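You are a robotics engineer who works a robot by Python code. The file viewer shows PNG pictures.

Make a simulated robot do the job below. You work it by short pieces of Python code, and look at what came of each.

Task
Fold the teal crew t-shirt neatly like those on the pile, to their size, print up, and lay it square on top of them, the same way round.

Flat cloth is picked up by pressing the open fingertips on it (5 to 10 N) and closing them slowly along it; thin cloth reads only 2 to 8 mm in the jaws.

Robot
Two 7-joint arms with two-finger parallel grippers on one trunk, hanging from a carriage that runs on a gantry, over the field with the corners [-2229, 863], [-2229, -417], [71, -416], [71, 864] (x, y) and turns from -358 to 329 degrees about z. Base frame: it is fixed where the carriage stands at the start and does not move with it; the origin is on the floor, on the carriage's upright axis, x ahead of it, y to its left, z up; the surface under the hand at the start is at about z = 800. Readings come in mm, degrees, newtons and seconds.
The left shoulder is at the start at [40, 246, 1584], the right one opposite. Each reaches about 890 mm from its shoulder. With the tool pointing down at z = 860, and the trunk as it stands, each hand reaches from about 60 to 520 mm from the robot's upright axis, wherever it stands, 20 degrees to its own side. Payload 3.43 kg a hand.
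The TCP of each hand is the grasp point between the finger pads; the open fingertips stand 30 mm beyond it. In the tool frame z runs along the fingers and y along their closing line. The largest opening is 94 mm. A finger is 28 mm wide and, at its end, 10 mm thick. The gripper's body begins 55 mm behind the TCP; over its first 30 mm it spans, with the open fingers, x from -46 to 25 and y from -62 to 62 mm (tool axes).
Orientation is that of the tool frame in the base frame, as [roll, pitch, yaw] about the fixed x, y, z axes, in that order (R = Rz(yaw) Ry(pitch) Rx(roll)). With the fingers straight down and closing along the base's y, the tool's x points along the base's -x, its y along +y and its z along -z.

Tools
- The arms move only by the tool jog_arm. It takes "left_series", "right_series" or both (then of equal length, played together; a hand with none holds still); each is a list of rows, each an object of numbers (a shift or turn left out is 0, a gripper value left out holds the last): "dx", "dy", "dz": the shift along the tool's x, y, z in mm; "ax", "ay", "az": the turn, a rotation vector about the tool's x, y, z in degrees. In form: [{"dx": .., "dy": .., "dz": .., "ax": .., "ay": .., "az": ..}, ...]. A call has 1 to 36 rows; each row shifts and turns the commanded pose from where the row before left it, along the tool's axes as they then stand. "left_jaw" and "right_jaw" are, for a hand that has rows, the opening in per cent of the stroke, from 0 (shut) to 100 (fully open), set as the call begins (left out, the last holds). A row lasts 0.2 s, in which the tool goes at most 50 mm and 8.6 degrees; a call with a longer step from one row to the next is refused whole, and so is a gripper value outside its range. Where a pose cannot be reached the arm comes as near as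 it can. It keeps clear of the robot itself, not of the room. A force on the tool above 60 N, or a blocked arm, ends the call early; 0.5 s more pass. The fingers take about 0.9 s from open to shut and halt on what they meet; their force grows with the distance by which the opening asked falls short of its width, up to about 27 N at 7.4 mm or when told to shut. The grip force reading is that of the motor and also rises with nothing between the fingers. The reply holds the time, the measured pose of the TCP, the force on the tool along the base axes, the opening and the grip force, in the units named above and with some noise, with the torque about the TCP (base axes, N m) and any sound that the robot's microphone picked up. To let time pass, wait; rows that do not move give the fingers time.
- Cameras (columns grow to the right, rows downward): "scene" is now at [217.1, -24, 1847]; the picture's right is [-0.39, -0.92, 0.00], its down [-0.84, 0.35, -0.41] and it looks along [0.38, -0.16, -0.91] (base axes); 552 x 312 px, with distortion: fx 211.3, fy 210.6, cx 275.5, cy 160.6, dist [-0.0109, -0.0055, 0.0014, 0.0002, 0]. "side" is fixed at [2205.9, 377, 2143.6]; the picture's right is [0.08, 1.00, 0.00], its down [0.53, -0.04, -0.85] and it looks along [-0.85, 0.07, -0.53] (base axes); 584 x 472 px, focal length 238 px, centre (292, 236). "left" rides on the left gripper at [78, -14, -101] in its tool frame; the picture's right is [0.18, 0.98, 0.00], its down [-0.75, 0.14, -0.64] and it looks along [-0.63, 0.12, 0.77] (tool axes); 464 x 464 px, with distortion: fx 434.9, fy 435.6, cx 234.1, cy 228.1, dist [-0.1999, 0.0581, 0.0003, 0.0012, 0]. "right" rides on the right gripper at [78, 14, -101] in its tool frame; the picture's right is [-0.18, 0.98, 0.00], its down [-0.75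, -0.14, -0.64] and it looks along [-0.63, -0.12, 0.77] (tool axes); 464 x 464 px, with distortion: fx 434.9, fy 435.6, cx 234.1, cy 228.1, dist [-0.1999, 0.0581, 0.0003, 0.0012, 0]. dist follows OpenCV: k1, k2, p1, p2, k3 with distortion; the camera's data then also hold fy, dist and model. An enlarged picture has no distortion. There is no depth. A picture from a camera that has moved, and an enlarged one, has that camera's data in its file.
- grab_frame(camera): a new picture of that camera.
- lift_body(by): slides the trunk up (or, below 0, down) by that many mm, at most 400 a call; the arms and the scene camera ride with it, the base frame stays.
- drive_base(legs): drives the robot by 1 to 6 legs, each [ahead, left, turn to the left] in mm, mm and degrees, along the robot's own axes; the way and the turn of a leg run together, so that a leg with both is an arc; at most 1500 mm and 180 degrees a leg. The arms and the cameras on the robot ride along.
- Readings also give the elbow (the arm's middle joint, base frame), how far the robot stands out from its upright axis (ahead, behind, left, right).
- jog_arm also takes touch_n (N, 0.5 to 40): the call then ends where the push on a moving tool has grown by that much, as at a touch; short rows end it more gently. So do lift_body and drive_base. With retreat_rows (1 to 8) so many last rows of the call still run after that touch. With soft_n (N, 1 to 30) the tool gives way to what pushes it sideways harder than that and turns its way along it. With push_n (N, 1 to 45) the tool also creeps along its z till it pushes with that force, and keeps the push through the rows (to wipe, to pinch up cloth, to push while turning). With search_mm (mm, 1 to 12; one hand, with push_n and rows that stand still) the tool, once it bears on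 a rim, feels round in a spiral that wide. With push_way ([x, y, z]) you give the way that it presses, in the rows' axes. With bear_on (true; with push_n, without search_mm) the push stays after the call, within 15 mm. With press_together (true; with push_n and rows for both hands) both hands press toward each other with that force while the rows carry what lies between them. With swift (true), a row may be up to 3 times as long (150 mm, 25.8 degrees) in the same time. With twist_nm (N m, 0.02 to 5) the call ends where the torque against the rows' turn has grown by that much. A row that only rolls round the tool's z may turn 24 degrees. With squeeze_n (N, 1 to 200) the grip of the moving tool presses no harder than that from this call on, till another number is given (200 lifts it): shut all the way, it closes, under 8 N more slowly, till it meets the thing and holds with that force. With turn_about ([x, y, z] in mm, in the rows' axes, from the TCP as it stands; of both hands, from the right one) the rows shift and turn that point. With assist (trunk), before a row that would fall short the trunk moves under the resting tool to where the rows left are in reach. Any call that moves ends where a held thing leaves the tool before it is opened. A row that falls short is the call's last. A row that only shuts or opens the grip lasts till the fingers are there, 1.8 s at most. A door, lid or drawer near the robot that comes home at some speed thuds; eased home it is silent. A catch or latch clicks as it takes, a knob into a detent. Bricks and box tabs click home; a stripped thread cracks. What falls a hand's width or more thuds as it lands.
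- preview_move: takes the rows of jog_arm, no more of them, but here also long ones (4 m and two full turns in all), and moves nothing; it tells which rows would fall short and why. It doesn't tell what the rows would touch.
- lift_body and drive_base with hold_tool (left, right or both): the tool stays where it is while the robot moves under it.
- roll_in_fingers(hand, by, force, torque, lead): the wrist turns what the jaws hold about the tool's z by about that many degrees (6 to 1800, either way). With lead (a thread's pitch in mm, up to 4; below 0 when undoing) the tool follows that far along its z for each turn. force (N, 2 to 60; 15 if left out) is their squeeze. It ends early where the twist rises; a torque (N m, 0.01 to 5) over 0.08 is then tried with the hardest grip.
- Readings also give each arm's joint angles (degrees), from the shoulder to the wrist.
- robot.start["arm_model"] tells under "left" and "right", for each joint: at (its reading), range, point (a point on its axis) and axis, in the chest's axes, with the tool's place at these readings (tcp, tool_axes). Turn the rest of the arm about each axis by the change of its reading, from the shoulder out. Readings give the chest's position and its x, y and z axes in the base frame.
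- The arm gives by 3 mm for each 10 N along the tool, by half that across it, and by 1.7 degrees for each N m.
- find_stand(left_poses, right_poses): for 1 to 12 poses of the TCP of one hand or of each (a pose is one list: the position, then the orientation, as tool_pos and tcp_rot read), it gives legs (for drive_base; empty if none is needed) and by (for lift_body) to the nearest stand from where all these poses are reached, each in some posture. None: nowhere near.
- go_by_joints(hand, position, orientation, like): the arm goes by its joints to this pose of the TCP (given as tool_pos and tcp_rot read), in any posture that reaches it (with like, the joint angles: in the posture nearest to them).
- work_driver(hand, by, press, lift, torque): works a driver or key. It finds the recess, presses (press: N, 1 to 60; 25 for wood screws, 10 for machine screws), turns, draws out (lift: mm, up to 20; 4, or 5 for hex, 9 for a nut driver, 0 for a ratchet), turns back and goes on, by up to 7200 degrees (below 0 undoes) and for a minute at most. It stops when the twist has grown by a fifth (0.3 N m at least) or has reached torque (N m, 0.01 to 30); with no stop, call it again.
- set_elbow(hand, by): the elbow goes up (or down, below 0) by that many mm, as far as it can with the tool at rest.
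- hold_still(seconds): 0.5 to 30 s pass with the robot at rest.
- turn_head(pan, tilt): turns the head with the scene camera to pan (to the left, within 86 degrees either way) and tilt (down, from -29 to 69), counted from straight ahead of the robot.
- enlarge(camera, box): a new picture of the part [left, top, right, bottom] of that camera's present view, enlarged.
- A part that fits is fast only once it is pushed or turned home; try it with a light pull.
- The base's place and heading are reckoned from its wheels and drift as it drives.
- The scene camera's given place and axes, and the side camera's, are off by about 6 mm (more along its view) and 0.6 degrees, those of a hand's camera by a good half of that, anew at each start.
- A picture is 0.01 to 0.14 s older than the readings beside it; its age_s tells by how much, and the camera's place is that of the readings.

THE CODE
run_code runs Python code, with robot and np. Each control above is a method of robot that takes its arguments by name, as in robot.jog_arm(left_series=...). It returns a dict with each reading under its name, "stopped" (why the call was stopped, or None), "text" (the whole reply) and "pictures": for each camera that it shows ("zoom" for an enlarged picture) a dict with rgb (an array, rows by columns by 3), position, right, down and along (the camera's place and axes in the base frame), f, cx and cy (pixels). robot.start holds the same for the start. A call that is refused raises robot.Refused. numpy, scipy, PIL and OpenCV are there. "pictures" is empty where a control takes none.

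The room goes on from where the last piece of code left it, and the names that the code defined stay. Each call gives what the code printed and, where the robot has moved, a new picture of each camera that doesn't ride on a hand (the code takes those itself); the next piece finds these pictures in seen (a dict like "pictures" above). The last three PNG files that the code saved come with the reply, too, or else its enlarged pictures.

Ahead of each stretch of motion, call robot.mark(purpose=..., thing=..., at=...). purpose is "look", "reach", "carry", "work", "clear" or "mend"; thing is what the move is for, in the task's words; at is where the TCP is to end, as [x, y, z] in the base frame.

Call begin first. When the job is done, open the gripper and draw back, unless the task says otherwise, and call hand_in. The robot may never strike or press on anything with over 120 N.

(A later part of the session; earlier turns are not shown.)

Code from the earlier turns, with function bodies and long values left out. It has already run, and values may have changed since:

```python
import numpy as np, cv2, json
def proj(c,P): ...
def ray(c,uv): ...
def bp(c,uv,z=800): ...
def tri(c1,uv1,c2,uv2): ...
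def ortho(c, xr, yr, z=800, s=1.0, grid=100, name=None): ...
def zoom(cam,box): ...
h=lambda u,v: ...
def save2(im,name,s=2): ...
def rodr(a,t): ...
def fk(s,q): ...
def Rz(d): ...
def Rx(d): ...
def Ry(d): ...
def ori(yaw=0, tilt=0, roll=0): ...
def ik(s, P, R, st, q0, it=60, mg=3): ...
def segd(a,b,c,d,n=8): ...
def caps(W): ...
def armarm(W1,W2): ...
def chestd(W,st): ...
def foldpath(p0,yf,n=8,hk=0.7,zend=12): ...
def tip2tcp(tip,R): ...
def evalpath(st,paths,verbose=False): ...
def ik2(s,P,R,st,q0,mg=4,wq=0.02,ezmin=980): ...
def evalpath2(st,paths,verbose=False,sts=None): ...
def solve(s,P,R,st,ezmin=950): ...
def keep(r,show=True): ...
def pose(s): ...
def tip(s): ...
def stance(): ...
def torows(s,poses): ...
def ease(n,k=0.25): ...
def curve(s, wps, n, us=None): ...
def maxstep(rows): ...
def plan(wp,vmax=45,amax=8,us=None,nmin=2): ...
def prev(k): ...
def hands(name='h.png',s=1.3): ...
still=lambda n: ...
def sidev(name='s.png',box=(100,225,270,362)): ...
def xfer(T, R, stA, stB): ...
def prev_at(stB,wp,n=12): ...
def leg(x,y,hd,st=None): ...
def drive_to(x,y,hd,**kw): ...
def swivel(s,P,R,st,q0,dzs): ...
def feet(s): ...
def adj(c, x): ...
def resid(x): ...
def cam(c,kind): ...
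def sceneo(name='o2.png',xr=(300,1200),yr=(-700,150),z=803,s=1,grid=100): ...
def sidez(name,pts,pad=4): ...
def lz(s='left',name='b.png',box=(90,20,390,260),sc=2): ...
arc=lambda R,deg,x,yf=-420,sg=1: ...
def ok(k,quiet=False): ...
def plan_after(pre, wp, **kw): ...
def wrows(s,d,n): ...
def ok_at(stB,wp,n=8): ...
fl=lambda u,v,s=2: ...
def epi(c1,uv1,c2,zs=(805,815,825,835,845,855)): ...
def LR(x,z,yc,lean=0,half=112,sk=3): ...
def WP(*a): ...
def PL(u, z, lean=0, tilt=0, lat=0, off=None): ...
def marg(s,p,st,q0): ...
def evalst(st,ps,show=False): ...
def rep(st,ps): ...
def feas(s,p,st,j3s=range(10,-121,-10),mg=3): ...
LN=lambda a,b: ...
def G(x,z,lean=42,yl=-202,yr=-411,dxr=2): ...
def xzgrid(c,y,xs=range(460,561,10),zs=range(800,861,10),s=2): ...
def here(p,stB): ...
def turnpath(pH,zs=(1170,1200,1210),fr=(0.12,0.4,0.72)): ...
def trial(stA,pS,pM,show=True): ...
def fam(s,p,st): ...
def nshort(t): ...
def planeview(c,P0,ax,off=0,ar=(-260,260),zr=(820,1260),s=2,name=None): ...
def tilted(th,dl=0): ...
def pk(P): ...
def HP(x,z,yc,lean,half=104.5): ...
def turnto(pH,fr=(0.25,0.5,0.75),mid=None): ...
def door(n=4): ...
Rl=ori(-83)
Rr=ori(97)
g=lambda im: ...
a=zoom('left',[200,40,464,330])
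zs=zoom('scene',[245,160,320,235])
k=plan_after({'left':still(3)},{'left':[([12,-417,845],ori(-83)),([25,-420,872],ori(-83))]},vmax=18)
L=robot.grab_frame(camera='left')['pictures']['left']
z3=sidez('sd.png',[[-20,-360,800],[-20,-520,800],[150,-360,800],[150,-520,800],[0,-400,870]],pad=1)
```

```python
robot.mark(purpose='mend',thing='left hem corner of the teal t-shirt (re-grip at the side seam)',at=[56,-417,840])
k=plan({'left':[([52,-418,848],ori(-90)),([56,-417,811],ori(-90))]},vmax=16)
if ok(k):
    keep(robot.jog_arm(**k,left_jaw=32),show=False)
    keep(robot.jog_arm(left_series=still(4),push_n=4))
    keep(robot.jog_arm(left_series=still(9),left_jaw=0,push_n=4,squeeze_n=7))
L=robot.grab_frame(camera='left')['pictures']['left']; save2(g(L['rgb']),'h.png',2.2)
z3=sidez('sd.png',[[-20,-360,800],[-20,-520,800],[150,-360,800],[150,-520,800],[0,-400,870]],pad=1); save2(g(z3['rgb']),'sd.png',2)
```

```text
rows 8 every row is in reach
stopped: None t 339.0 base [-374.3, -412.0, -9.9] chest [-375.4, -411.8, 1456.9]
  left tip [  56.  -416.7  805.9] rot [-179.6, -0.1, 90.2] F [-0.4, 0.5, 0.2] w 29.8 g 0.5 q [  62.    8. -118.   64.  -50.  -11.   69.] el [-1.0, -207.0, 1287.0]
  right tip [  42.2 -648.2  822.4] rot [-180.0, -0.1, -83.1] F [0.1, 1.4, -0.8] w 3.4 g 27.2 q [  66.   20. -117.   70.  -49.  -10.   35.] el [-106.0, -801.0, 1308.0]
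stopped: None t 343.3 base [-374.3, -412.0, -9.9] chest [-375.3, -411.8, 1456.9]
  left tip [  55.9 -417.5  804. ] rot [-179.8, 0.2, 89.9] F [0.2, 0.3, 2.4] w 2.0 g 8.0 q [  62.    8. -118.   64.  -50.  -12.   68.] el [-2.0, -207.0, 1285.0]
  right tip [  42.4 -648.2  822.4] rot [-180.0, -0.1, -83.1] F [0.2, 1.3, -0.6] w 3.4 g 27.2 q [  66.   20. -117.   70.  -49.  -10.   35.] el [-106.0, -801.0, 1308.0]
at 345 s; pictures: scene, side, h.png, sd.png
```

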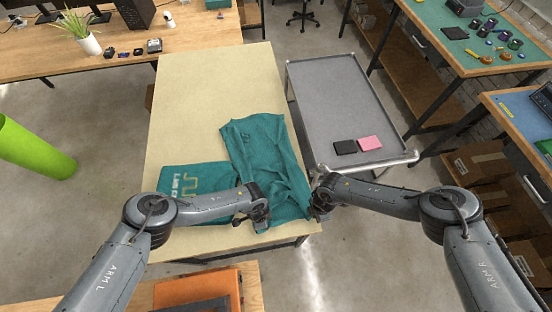

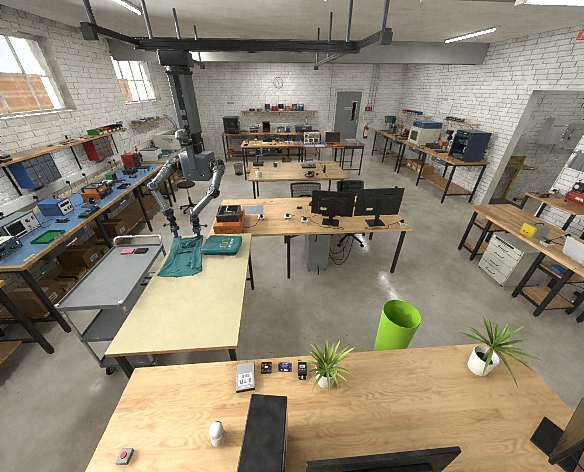

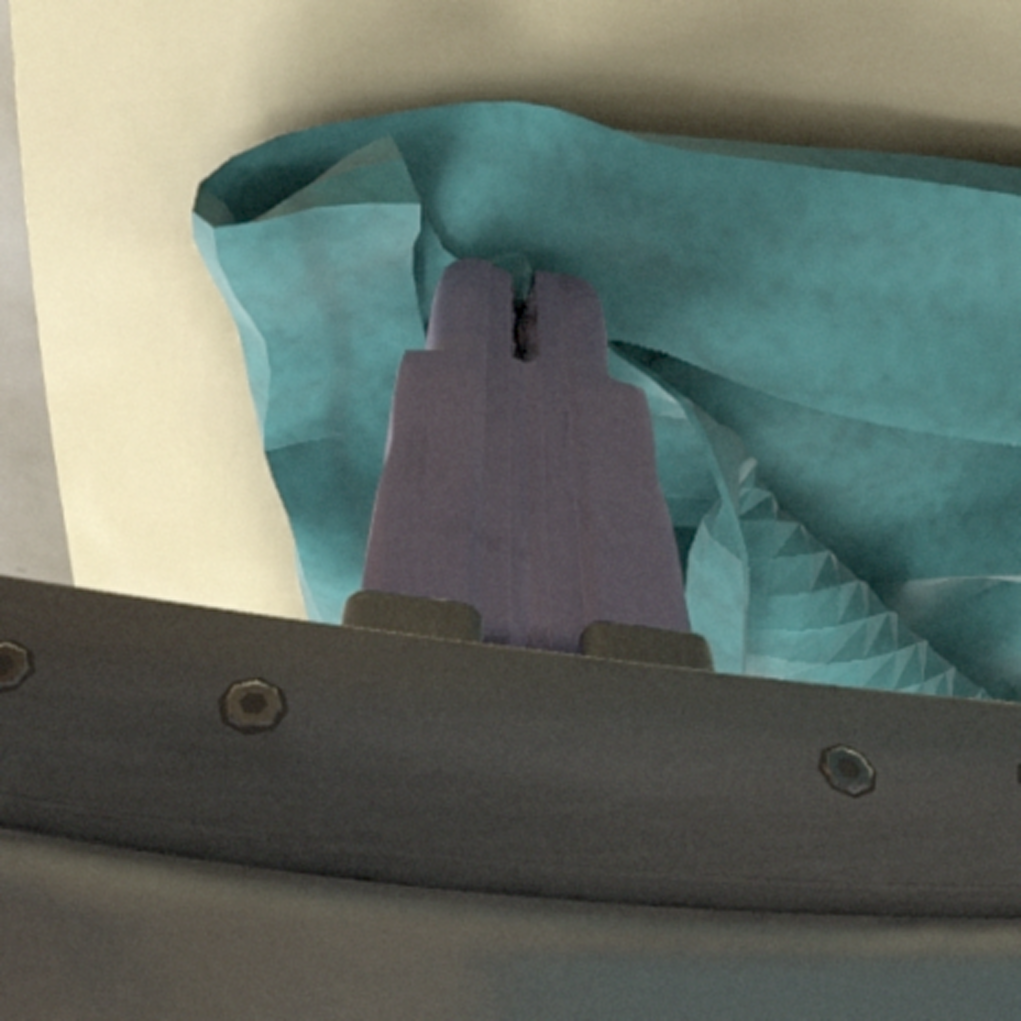

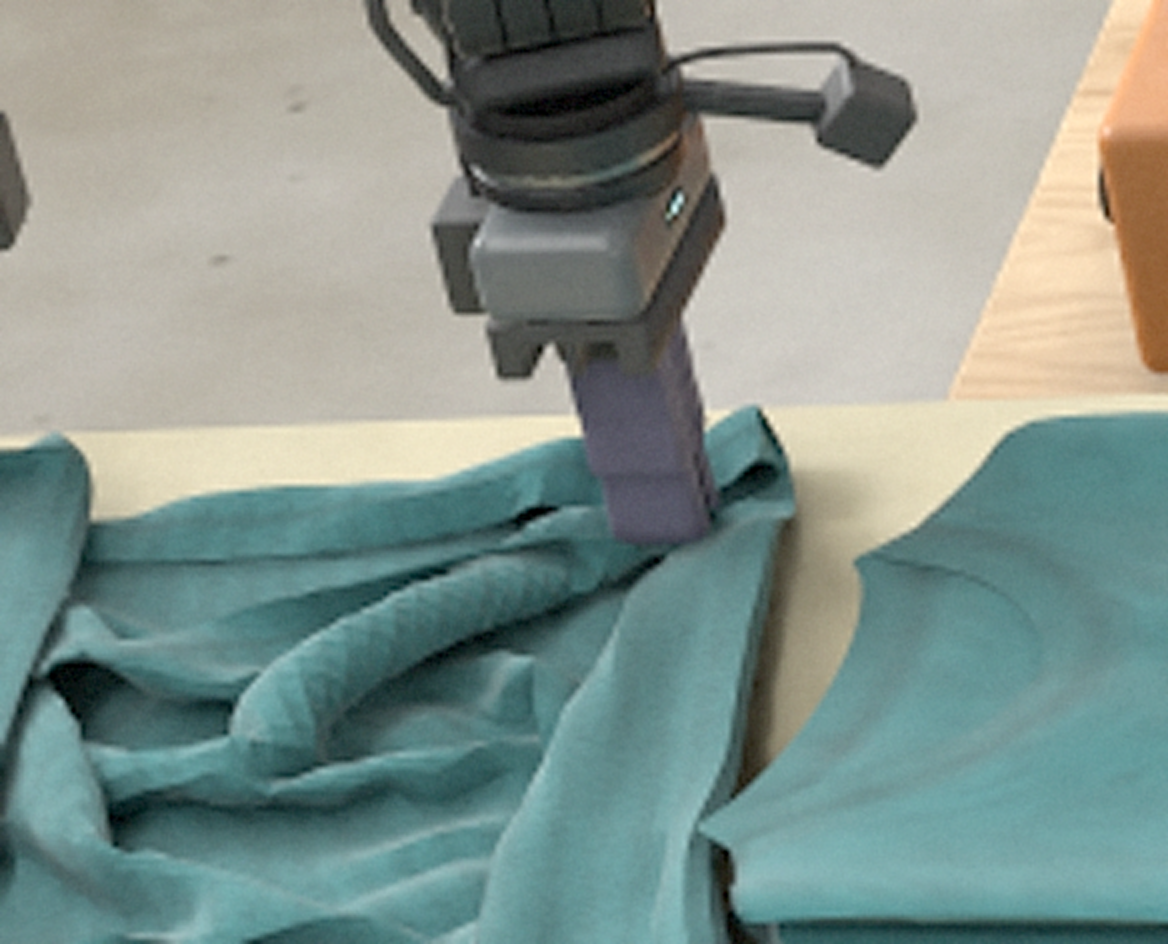

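```python
zs=cam(zoom('scene',[300,130,430,200]),'scene'); save2(zs['rgb'],'sc.png',2)
z3=sidez('sd.png',[[150,-650,780],[150,-1200,780],[450,-650,780],[450,-1200,780],[250,-700,1050]],pad=2)
```

```text
at 349 s; pictures: sc.png, sd.png
```

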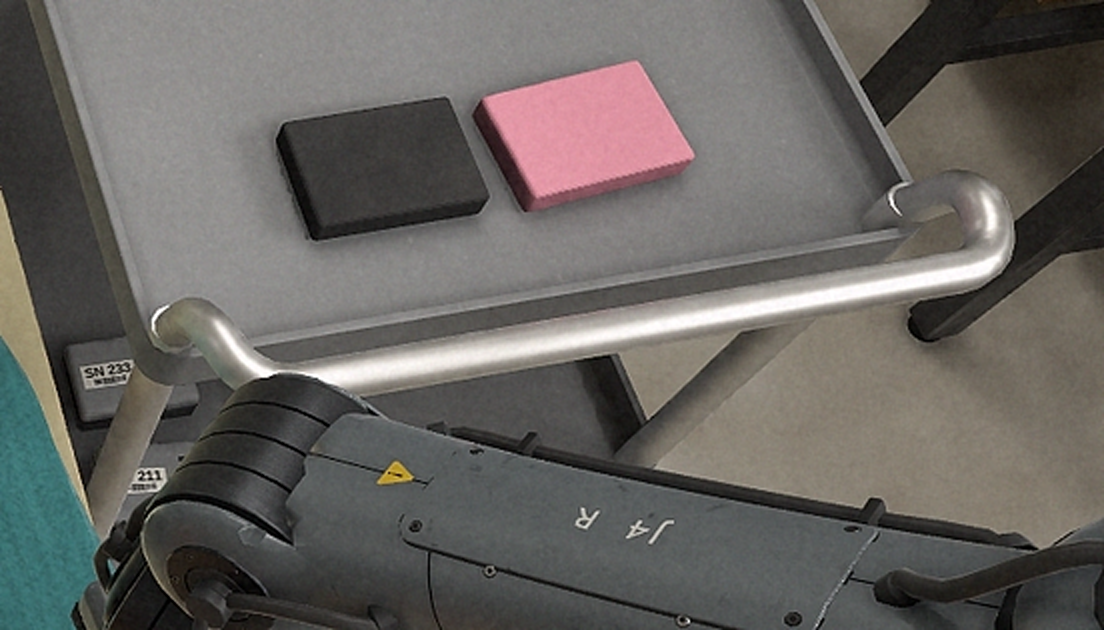

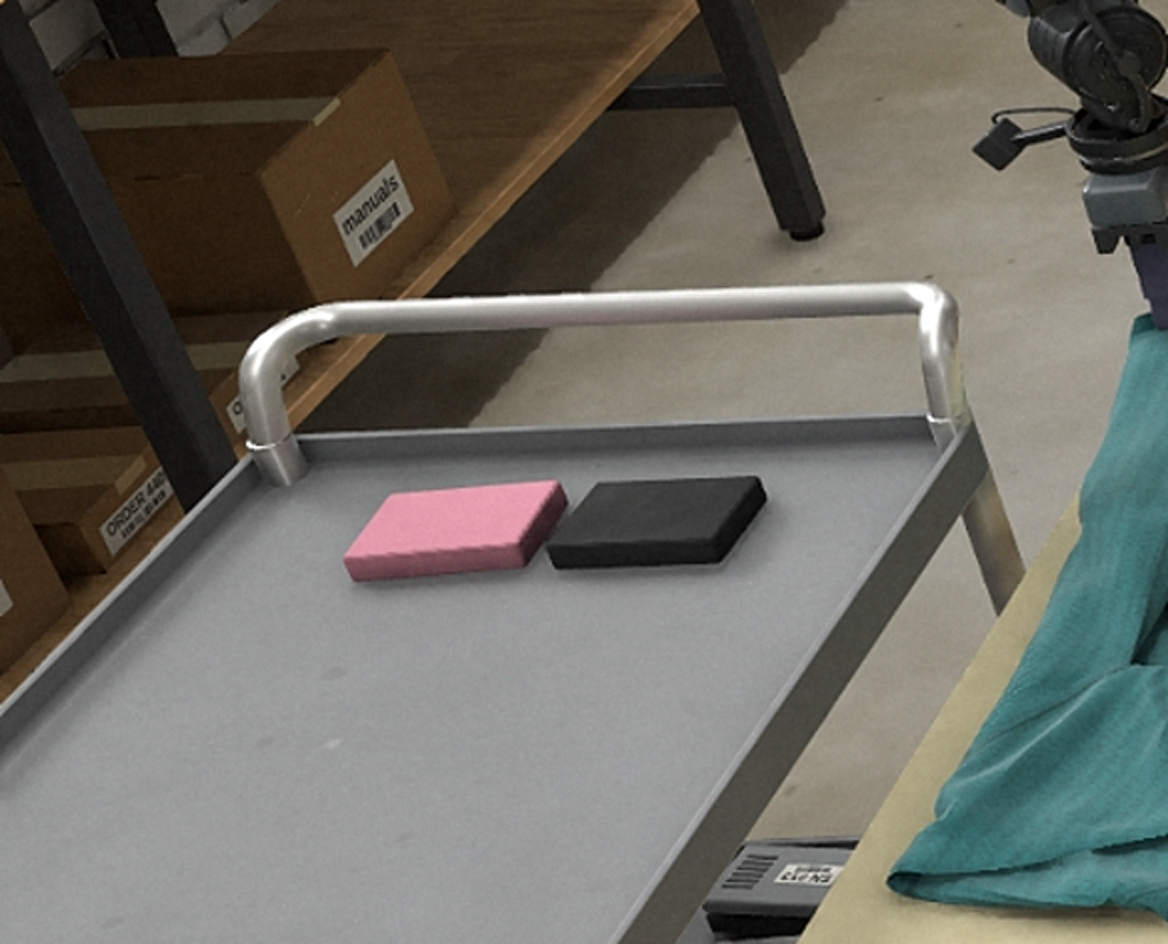

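```python
print('post',tri(zs,[h(170,325)],z3,[h(945,418)]))
print('bend',tri(zs,[h(255,365)],z3,[h(925,297)]))
print('bar',tri(zs,[h(620,325)],z3,[h(600,305)]))
print('pink',tri(zs,[h(693,153)],z3,[h(390,495)]))
k=plan_after({'left':still(2),'right':still(2)},{'left':[([52,-405,870],ori(-87)),([35,-365,960],ori(-82))],'right':[([55,-665,880],ori(98)),([90,-690,960],ori(100))]},vmax=18)
ok(k)
```

```text
post (array([ 243.03098997, -719.96786593,  875.3357341 ]), np.float64(5.10499539534376))
bend (array([ 188.16446901, -737.13937777,  933.42298831]), np.float64(5.353206157089524))
bar (array([ 183.41659764, -934.02383992,  928.19615721]), np.float64(22.793500192393985))
pink (array([  298.48014935, -1038.88766531,   868.50592902]), np.float64(0.9907623082822918))
rows 14 every row is in reach
at 353 s; pictures: scene, side
```

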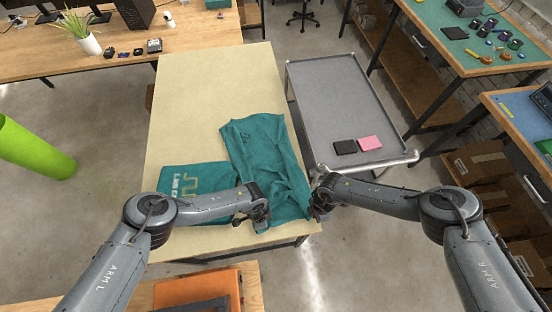

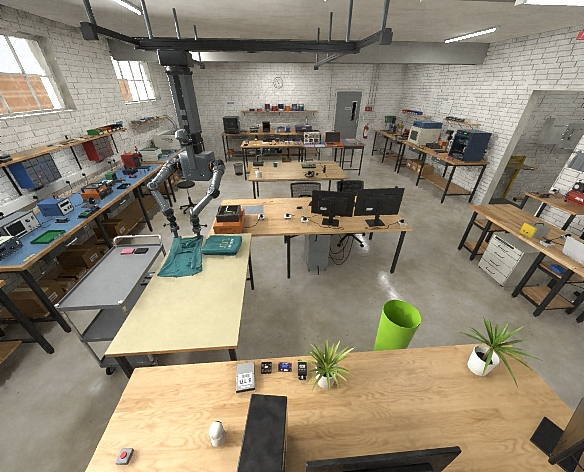

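```python
robot.mark(purpose='mend',thing='hem of the teal t-shirt (pull the back panel straight)',at=[62,-528,990])
keep(robot.jog_arm(**k,left_jaw=0,squeeze_n=25))
z3=sidez('sd.png',[[-10,-300,800],[-10,-720,800],[450,-280,800],[450,-660,800],[30,-400,1030]],pad=1); save2(g(z3['rgb']),'sd.png',2)
zz2=sceneo('o2.png',xr=(-60,740),yr=(-760,-200),z=808,s=1.4,grid=50)
hands('h.png')
```

```text
stopped: None t 356.9 base [-374.3, -412.0, -9.9] chest [-375.5, -411.8, 1456.7]
  left tip [  34.5 -365.3  958.8] rot [179.9, 0.1, 98.3] F [0.4, -1.0, -1.0] w 1.5 g 27.4 q [  76.   27. -109.  101.  -67.  -18.   91.] el [27.0, -103.0, 1368.0]
  right tip [  90.2 -690.7  959.8] rot [179.7, 0.3, -79.9] F [-1.5, 1.2, -2.3] w 3.4 g 27.5 q [  81.   29. -114.   81.  -61.   -3.   33.] el [-101.0, -849.0, 1396.0]
at 360 s; pictures: scene, side, sd.png, o2.png, h.png
```

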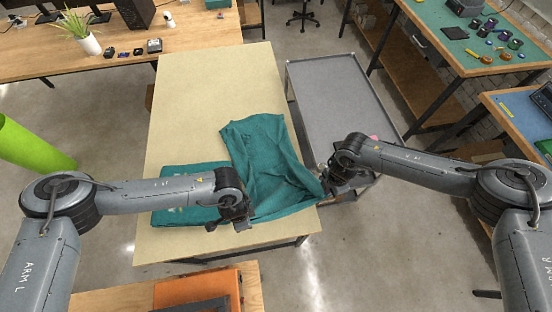

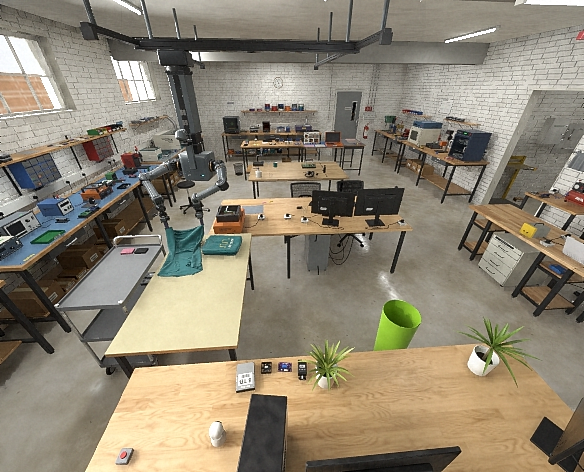

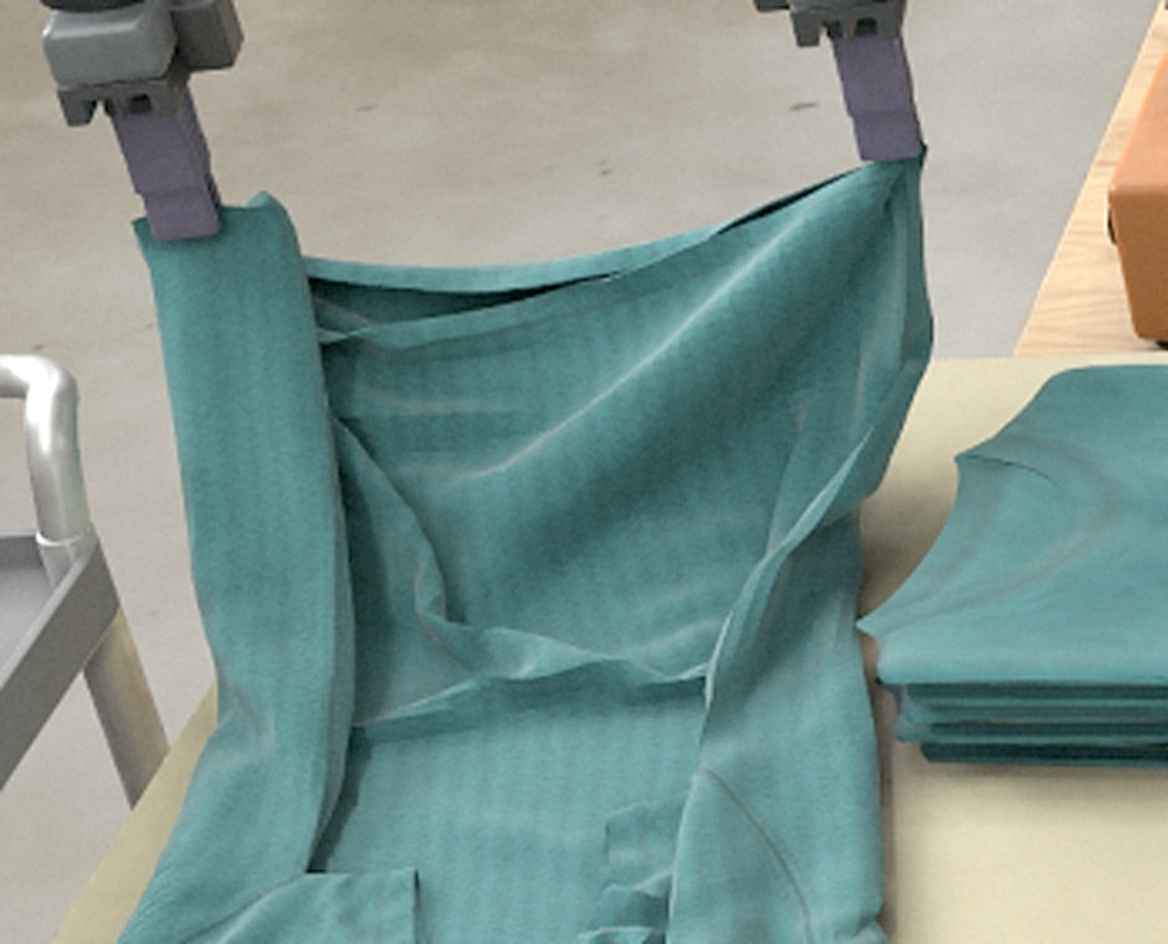

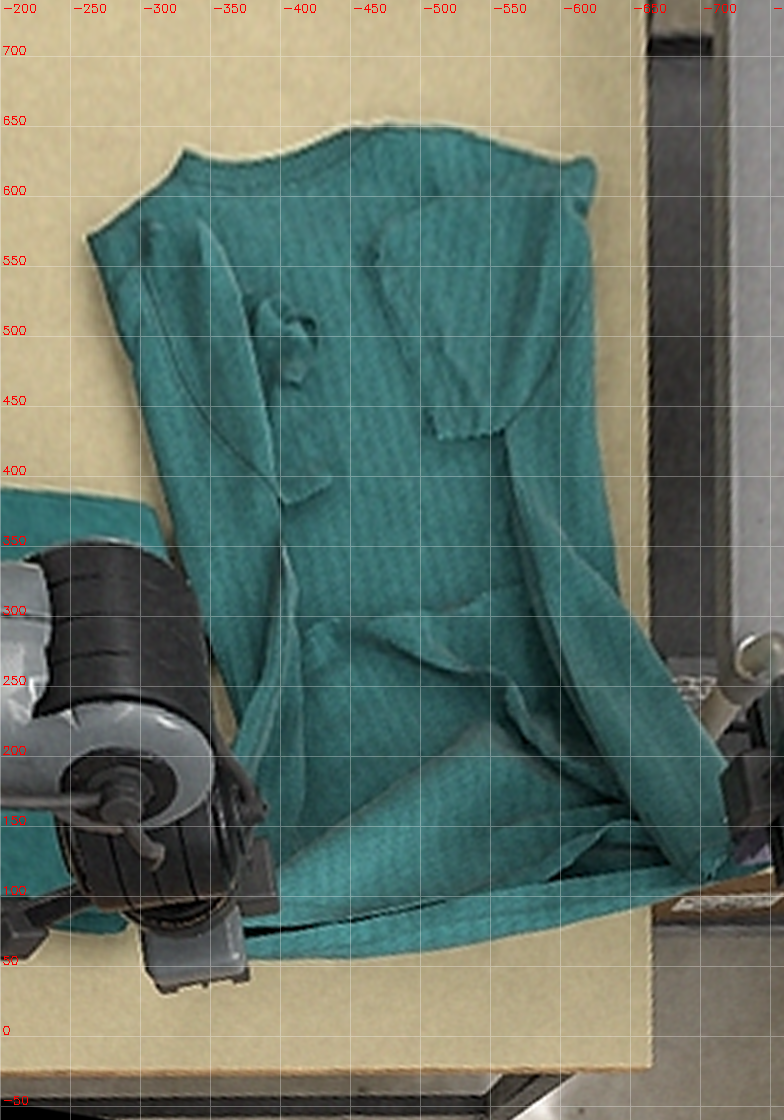

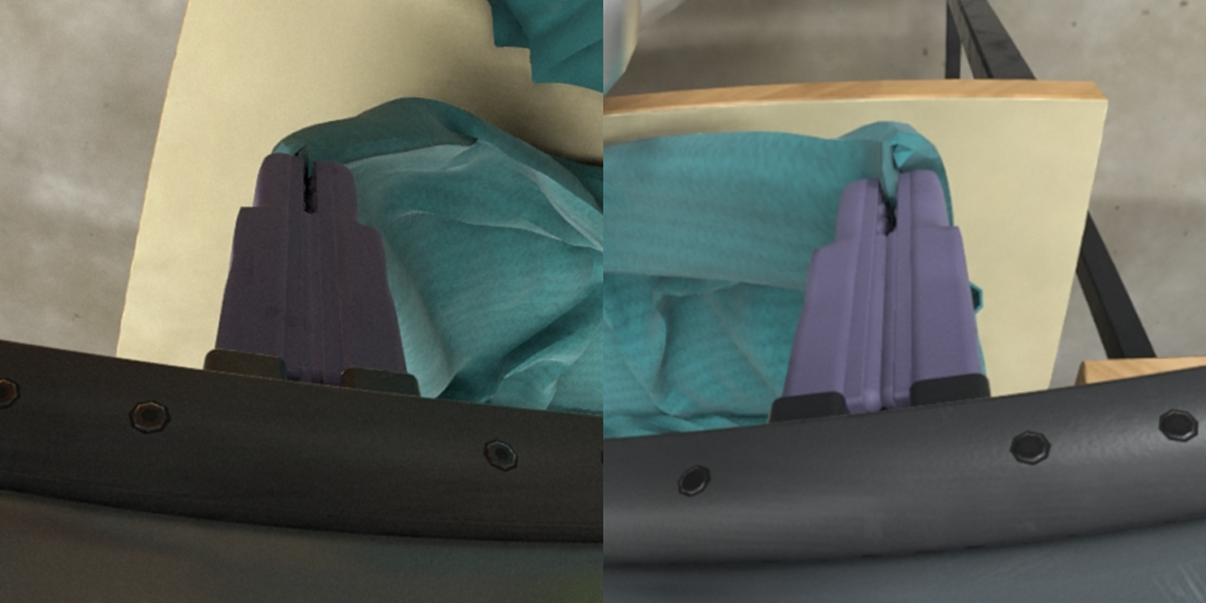

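```python
k=plan({'left':[([10,-330,965],ori(-82))],'right':[([58,-697,965],ori(98))]},vmax=12)
if ok(k): keep(robot.jog_arm(**k))
z3=sidez('sd.png',[[-10,-260,800],[-10,-720,800],[450,-260,800],[450,-660,800],[30,-400,1030]],pad=1); save2(g(z3['rgb']),'sd.png',2)
zz2=sceneo('o2.png',xr=(-60,740),yr=(-760,-200),z=808,s=1.4,grid=50)
```

```text
rows 5 every row is in reach
stopped: None t 361.3 base [-374.3, -412.0, -9.9] chest [-375.4, -411.8, 1457.4]
  left tip [  10.3 -329.7  964.6] rot [-179.7, 0.0, 98.2] F [-0.2, -2.3, 0.1] w 1.5 g 27.3 q [  76.   33. -111.  109.  -66.  -20.   92.] el [18.0, -68.0, 1376.0]
  right tip [  57.5 -696.3  964.4] rot [-179.7, -0.1, -82.0] F [3.3, 2.2, -1.3] w 3.6 g 26.8 q [  81.   34. -113.   90.  -62.   -8.   38.] el [-119.0, -874.0, 1398.0]
at 362 s; pictures: scene, side, sd.png, o2.png
```

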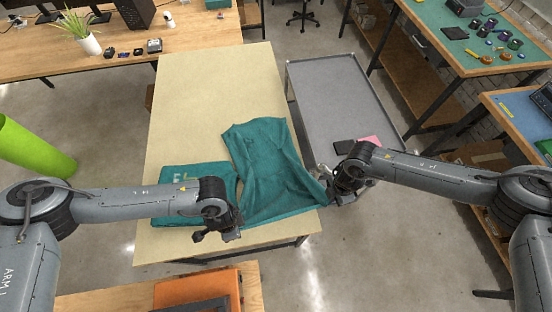

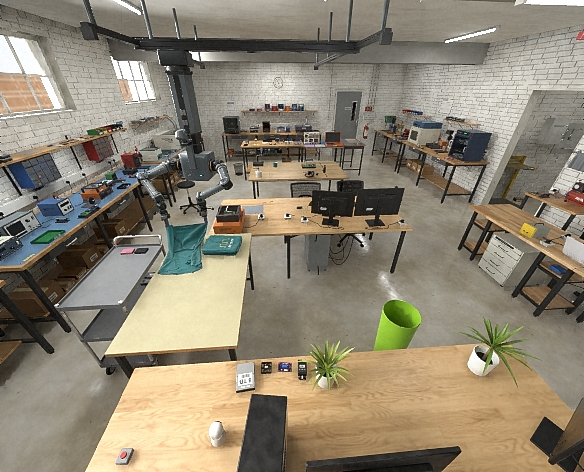

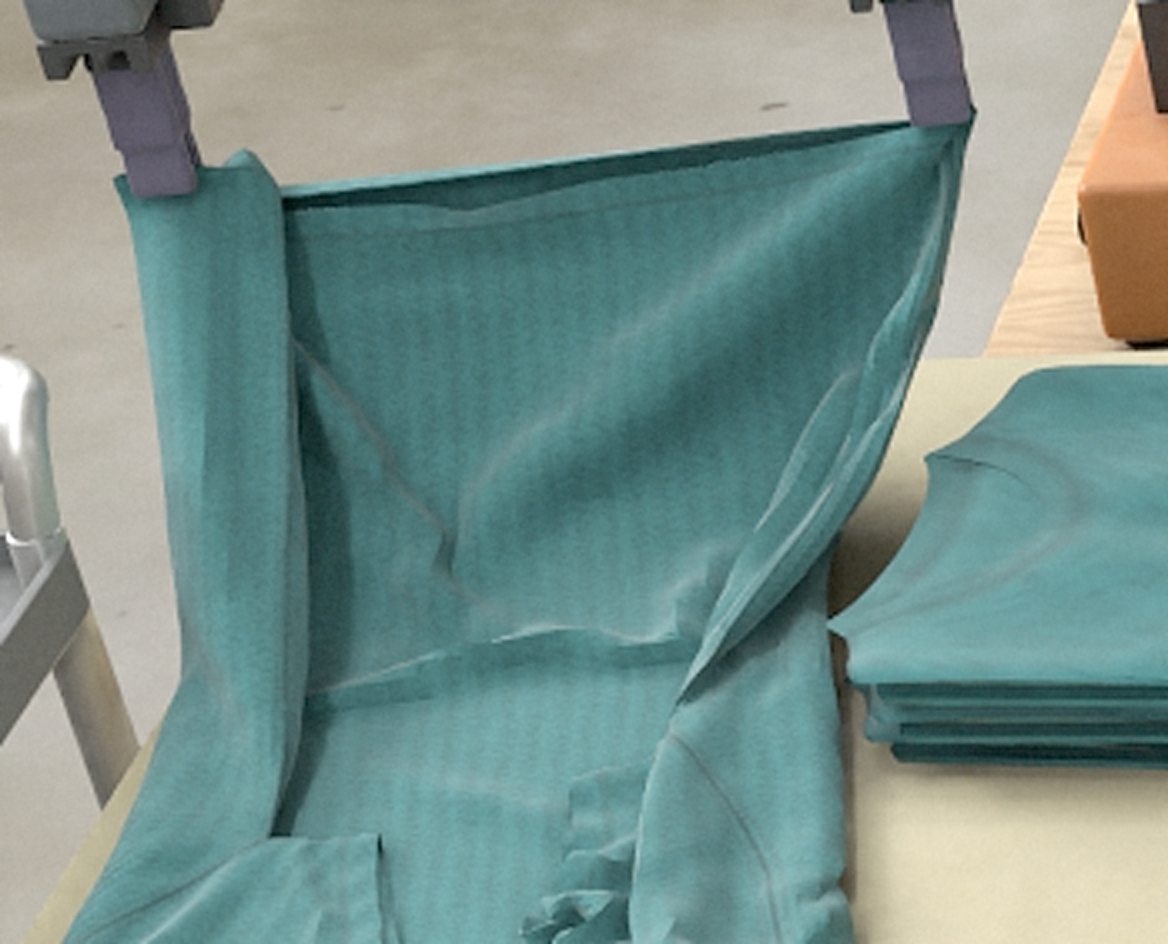

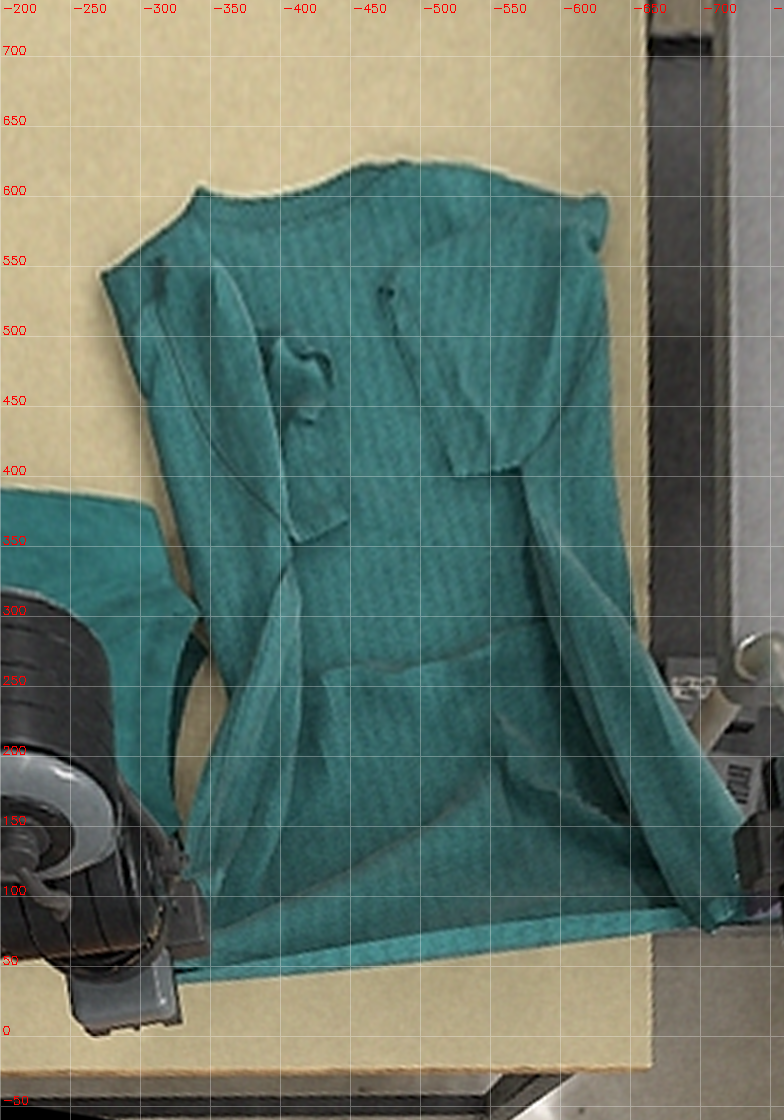

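```python
zs=cam(zoom('scene',[130,230,300,312]),'scene'); save2(zs['rgb'],'sc.png',2)
z3=sidez('sd.png',[[-50,-330,780],[-50,100,780],[-400,-330,1050],[-400,100,1050]],pad=2)
```

```text
at 362 s; pictures: sc.png, sd.png
```

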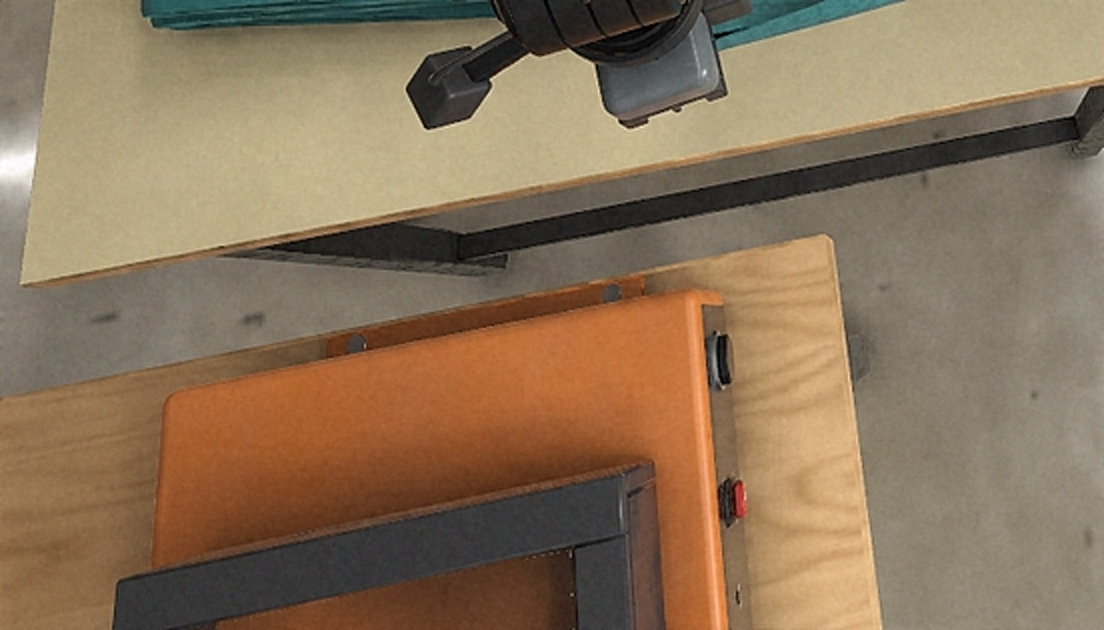

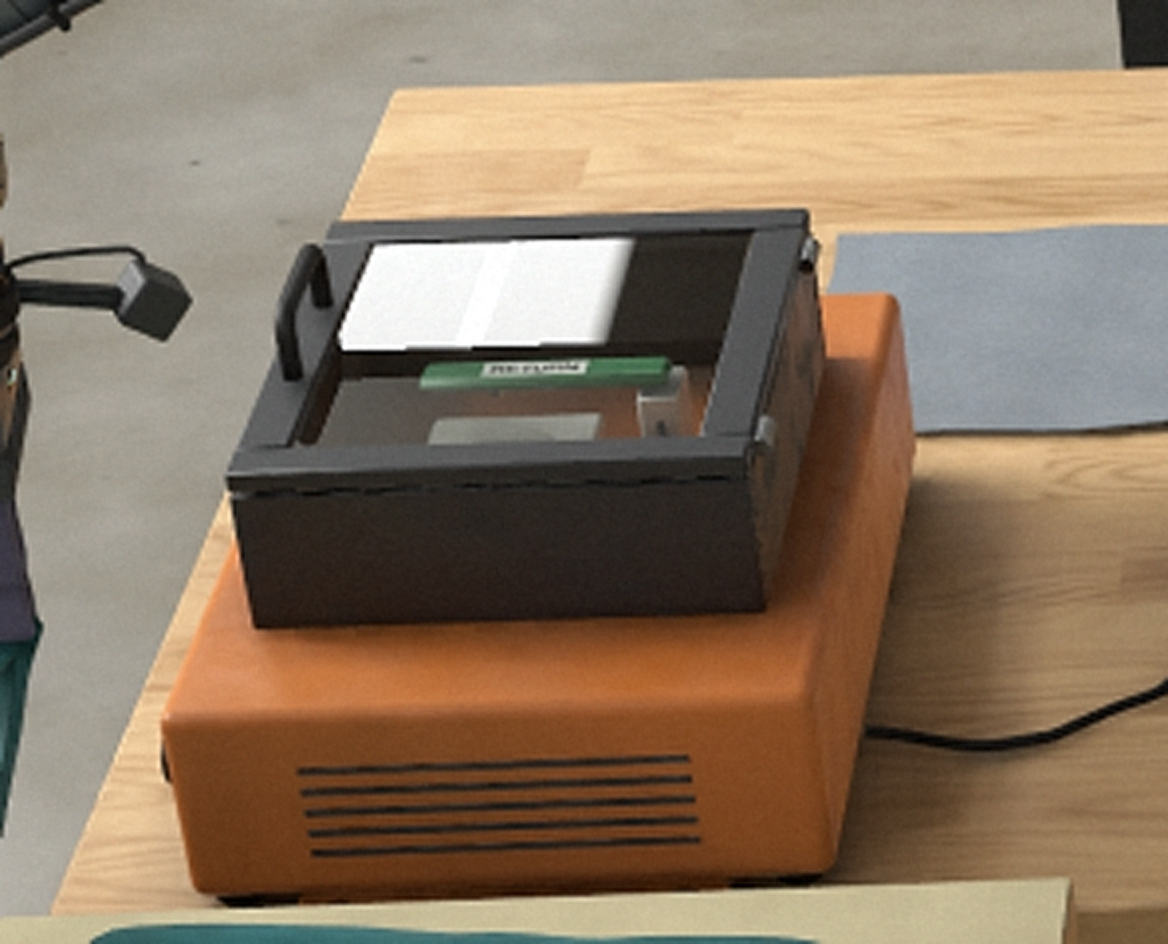

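```python
print('orange top corner',tri(zs,[h(700,292)],z3,[h(163,715)]))
print('orange other',tri(zs,[h(168,395)],z3,[h(805,690)]))
print('black top corner',tri(zs,[h(625,472)],z3,[h(228,475)]))
print('black other',tri(zs,[h(118,580)],z3,[h(748,455)]))
for z in (740,760,780): print('rear table corner',z,bp(zs,[h(828,236)],z).round())
```

```text
orange top corner (array([-103.03954876, -309.90912991,  855.54201655]), np.float64(2.4356516957643723))
orange other (array([-103.0919092 ,  -15.98707926,  858.47890285]), np.float64(1.253945945561468))
black top corner (array([-178.87837278, -281.24494303,  939.852331  ]), np.float64(1.7484939731128748))
black other (array([-180.96102648,  -41.95273837,  941.65679219]), np.float64(1.3646108200680027))
rear table corner 740 [[ -79. -378.  740.]]
rear table corner 760 [[ -80. -379.  760.]]
rear table corner 780 [[ -82. -381.  780.]]
at 362 s; pictures: none, as the robot has not moved
```

```python
robot.mark(purpose='work',thing='hem flaps of the teal t-shirt (fold them in again)',at=[-18,-535,843])
Rl=ori(-80); Rr=ori(100)
k=plan({'left':[([-36,-343,860],Rl),([-38,-392,866],Rl),([-35,-453,815],Rl)],'right':[([8,-690,822],Rr),([4,-657,836],Rr),([0,-620,814],Rr)]},vmax=14,us=[0,.45,.7,1])
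if ok(k): keep(robot.jog_arm(**k))
z3=sidez('sd.png',[[-70,-330,800],[-70,-690,800],[400,-300,800],[400,-660,800],[-30,-400,900]],pad=1); save2(g(z3['rgb']),'sd.png',2)
zz2=sceneo('o2.png',xr=(-100,700),yr=(-720,-220),z=808,s=1.4,grid=50)
hands('h.png')
```

```text
rows 36 every row is in reach
stopped: None t 369.2 base [-374.3, -412.0, -9.9] chest [-375.4, -411.8, 1457.5]
  left tip [ -35.1 -451.8  815. ] rot [179.6, -0.4, 99.5] F [-1.0, 0.6, 0.8] w 1.5 g 26.6 q [  58.    7. -114.   76.  -56.  -25.   88.] el [-15.0, -212.0, 1266.0]
  right tip [ 7.000e-01 -6.199e+02  8.149e+02] rot [-179.8, -0.1, -79.9] F [-0.5, 0.0, -0.3] w 3.6 g 27.3 q [  64.   21. -118.   77.  -48.  -17.   36.] el [-113.0, -804.0, 1299.0]
at 369 s; pictures: scene, side, sd.png, o2.png, h.png
```

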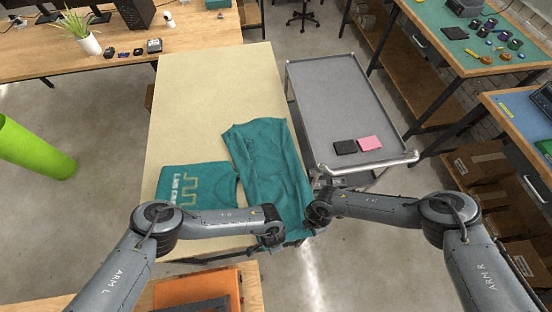

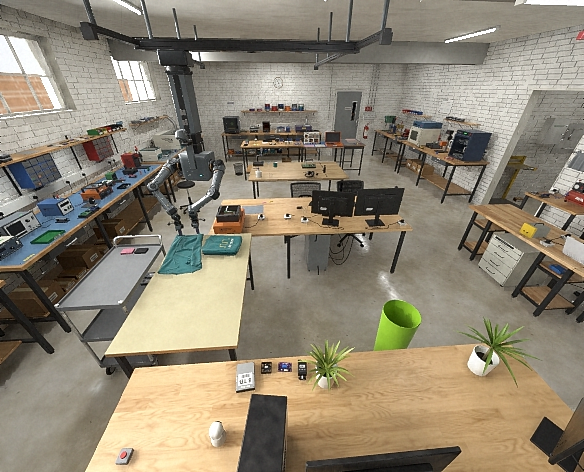

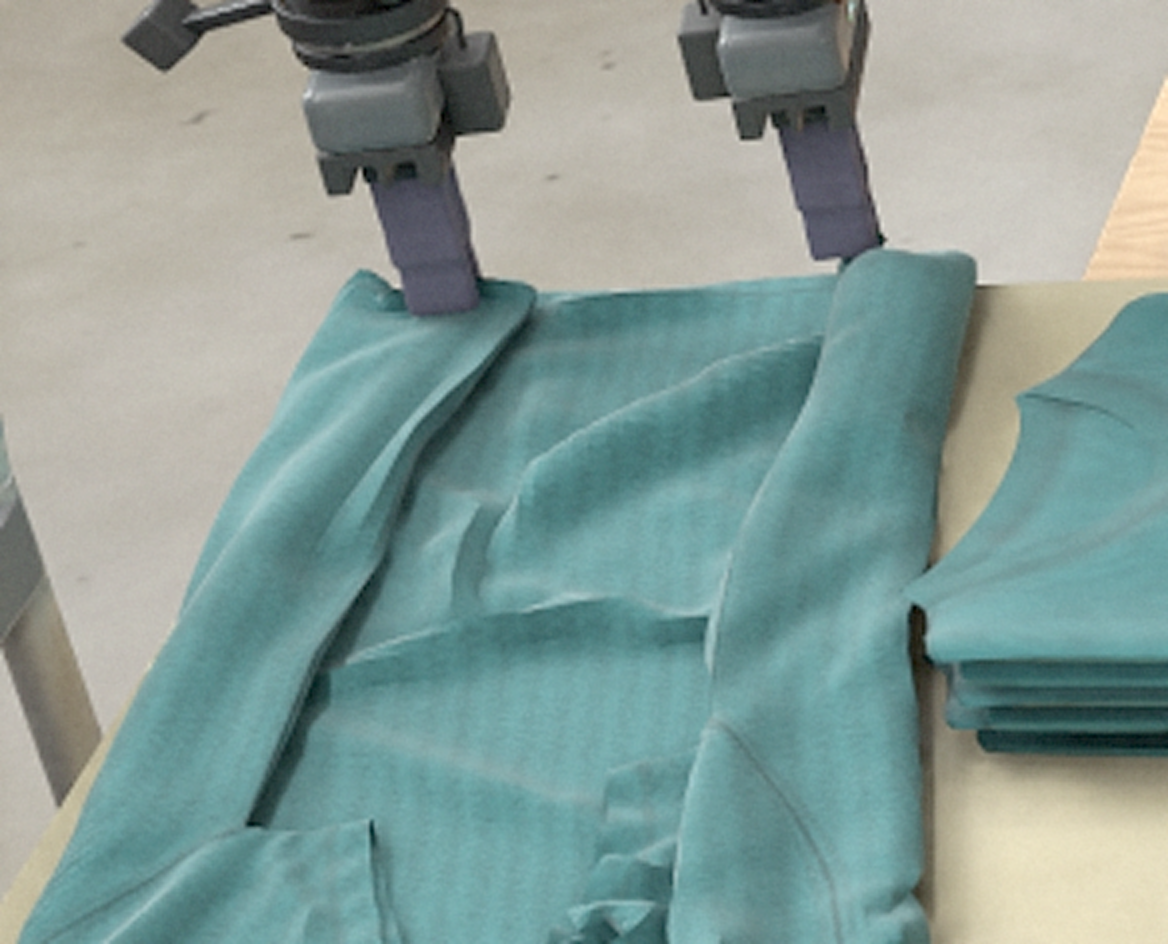

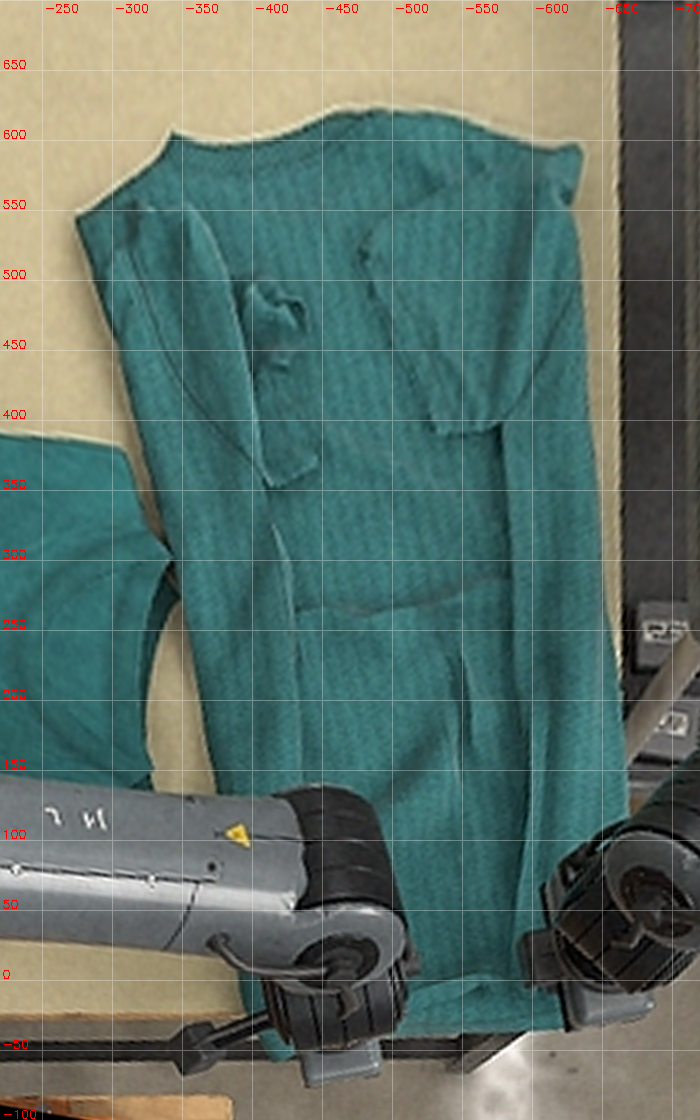

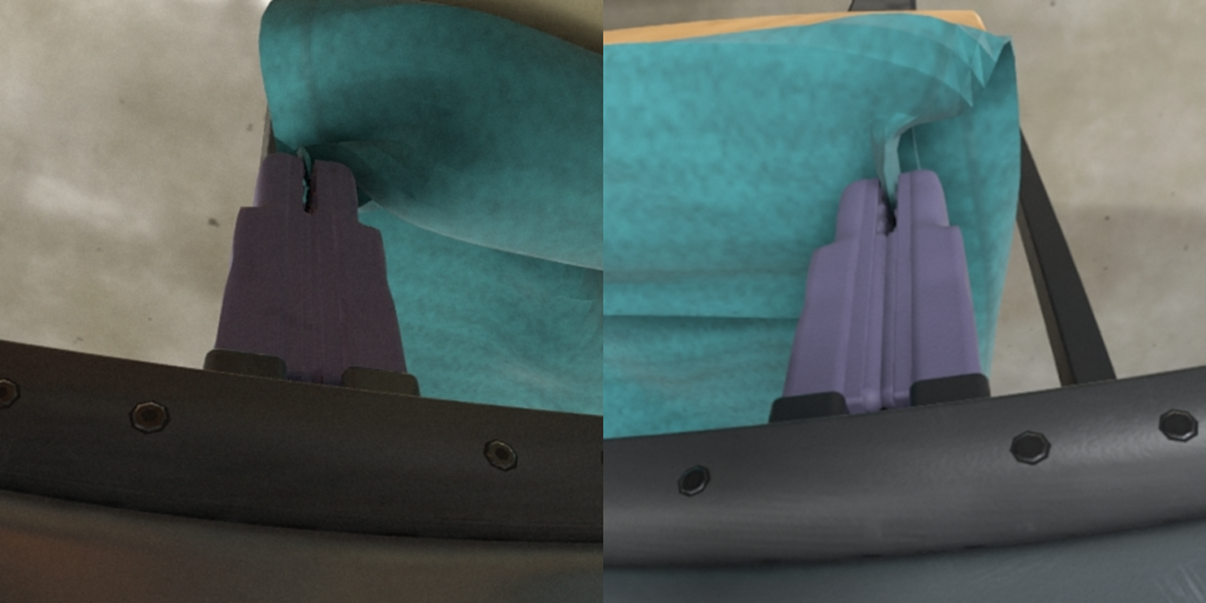

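```python
robot.mark(purpose='clear',thing='hem flaps of the teal t-shirt',at=[10,-540,985])
l,r=tip('left'),tip('right')
k=plan({'left':[([-33,-468,813],Rl)]},vmax=8)
if ok(k): keep(robot.jog_arm(**k),show=False)
k=plan_after({'left':still(3),'right':still(3)},{'left':[([-33,-472,850],Rl),([-10,-400,950],Rl)],'right':[([0,-620,852],Rr),([50,-580,950],ori(112))]},vmax=32)
if ok(k): keep(robot.jog_arm(**k,left_jaw=38,right_jaw=34,squeeze_n=200))
z3=sidez('sd.png',[[-70,-330,800],[-70,-690,800],[400,-300,800],[400,-660,800],[-30,-400,900]],pad=1); save2(g(z3['rgb']),'sd.png',2)
hands('h.png')
```

```text
rows 3 every row is in reach
rows 11 every row is in reach
stopped: None t 373.8 base [-374.3, -412.0, -9.9] chest [-375.6, -411.8, 1457.4]
  left tip [ -11.2 -401.4  950.9] rot [179.9, -0.1, 99.7] F [-0.4, -0.6, -0.9] w 35.5 g 0.1 q [  71.   21. -107.  102.  -70.  -22.  100.] el [24.0, -135.0, 1343.0]
  right tip [  49.9 -579.8  949.7] rot [179.8, 0.1, -68.2] F [-0.9, 0.2, -1.4] w 32.5 g 0.0 q [  78.   19. -112.   87.  -64.  -10.   36.] el [-77.0, -798.0, 1377.0]
at 374 s; pictures: scene, side, sd.png, h.png
```

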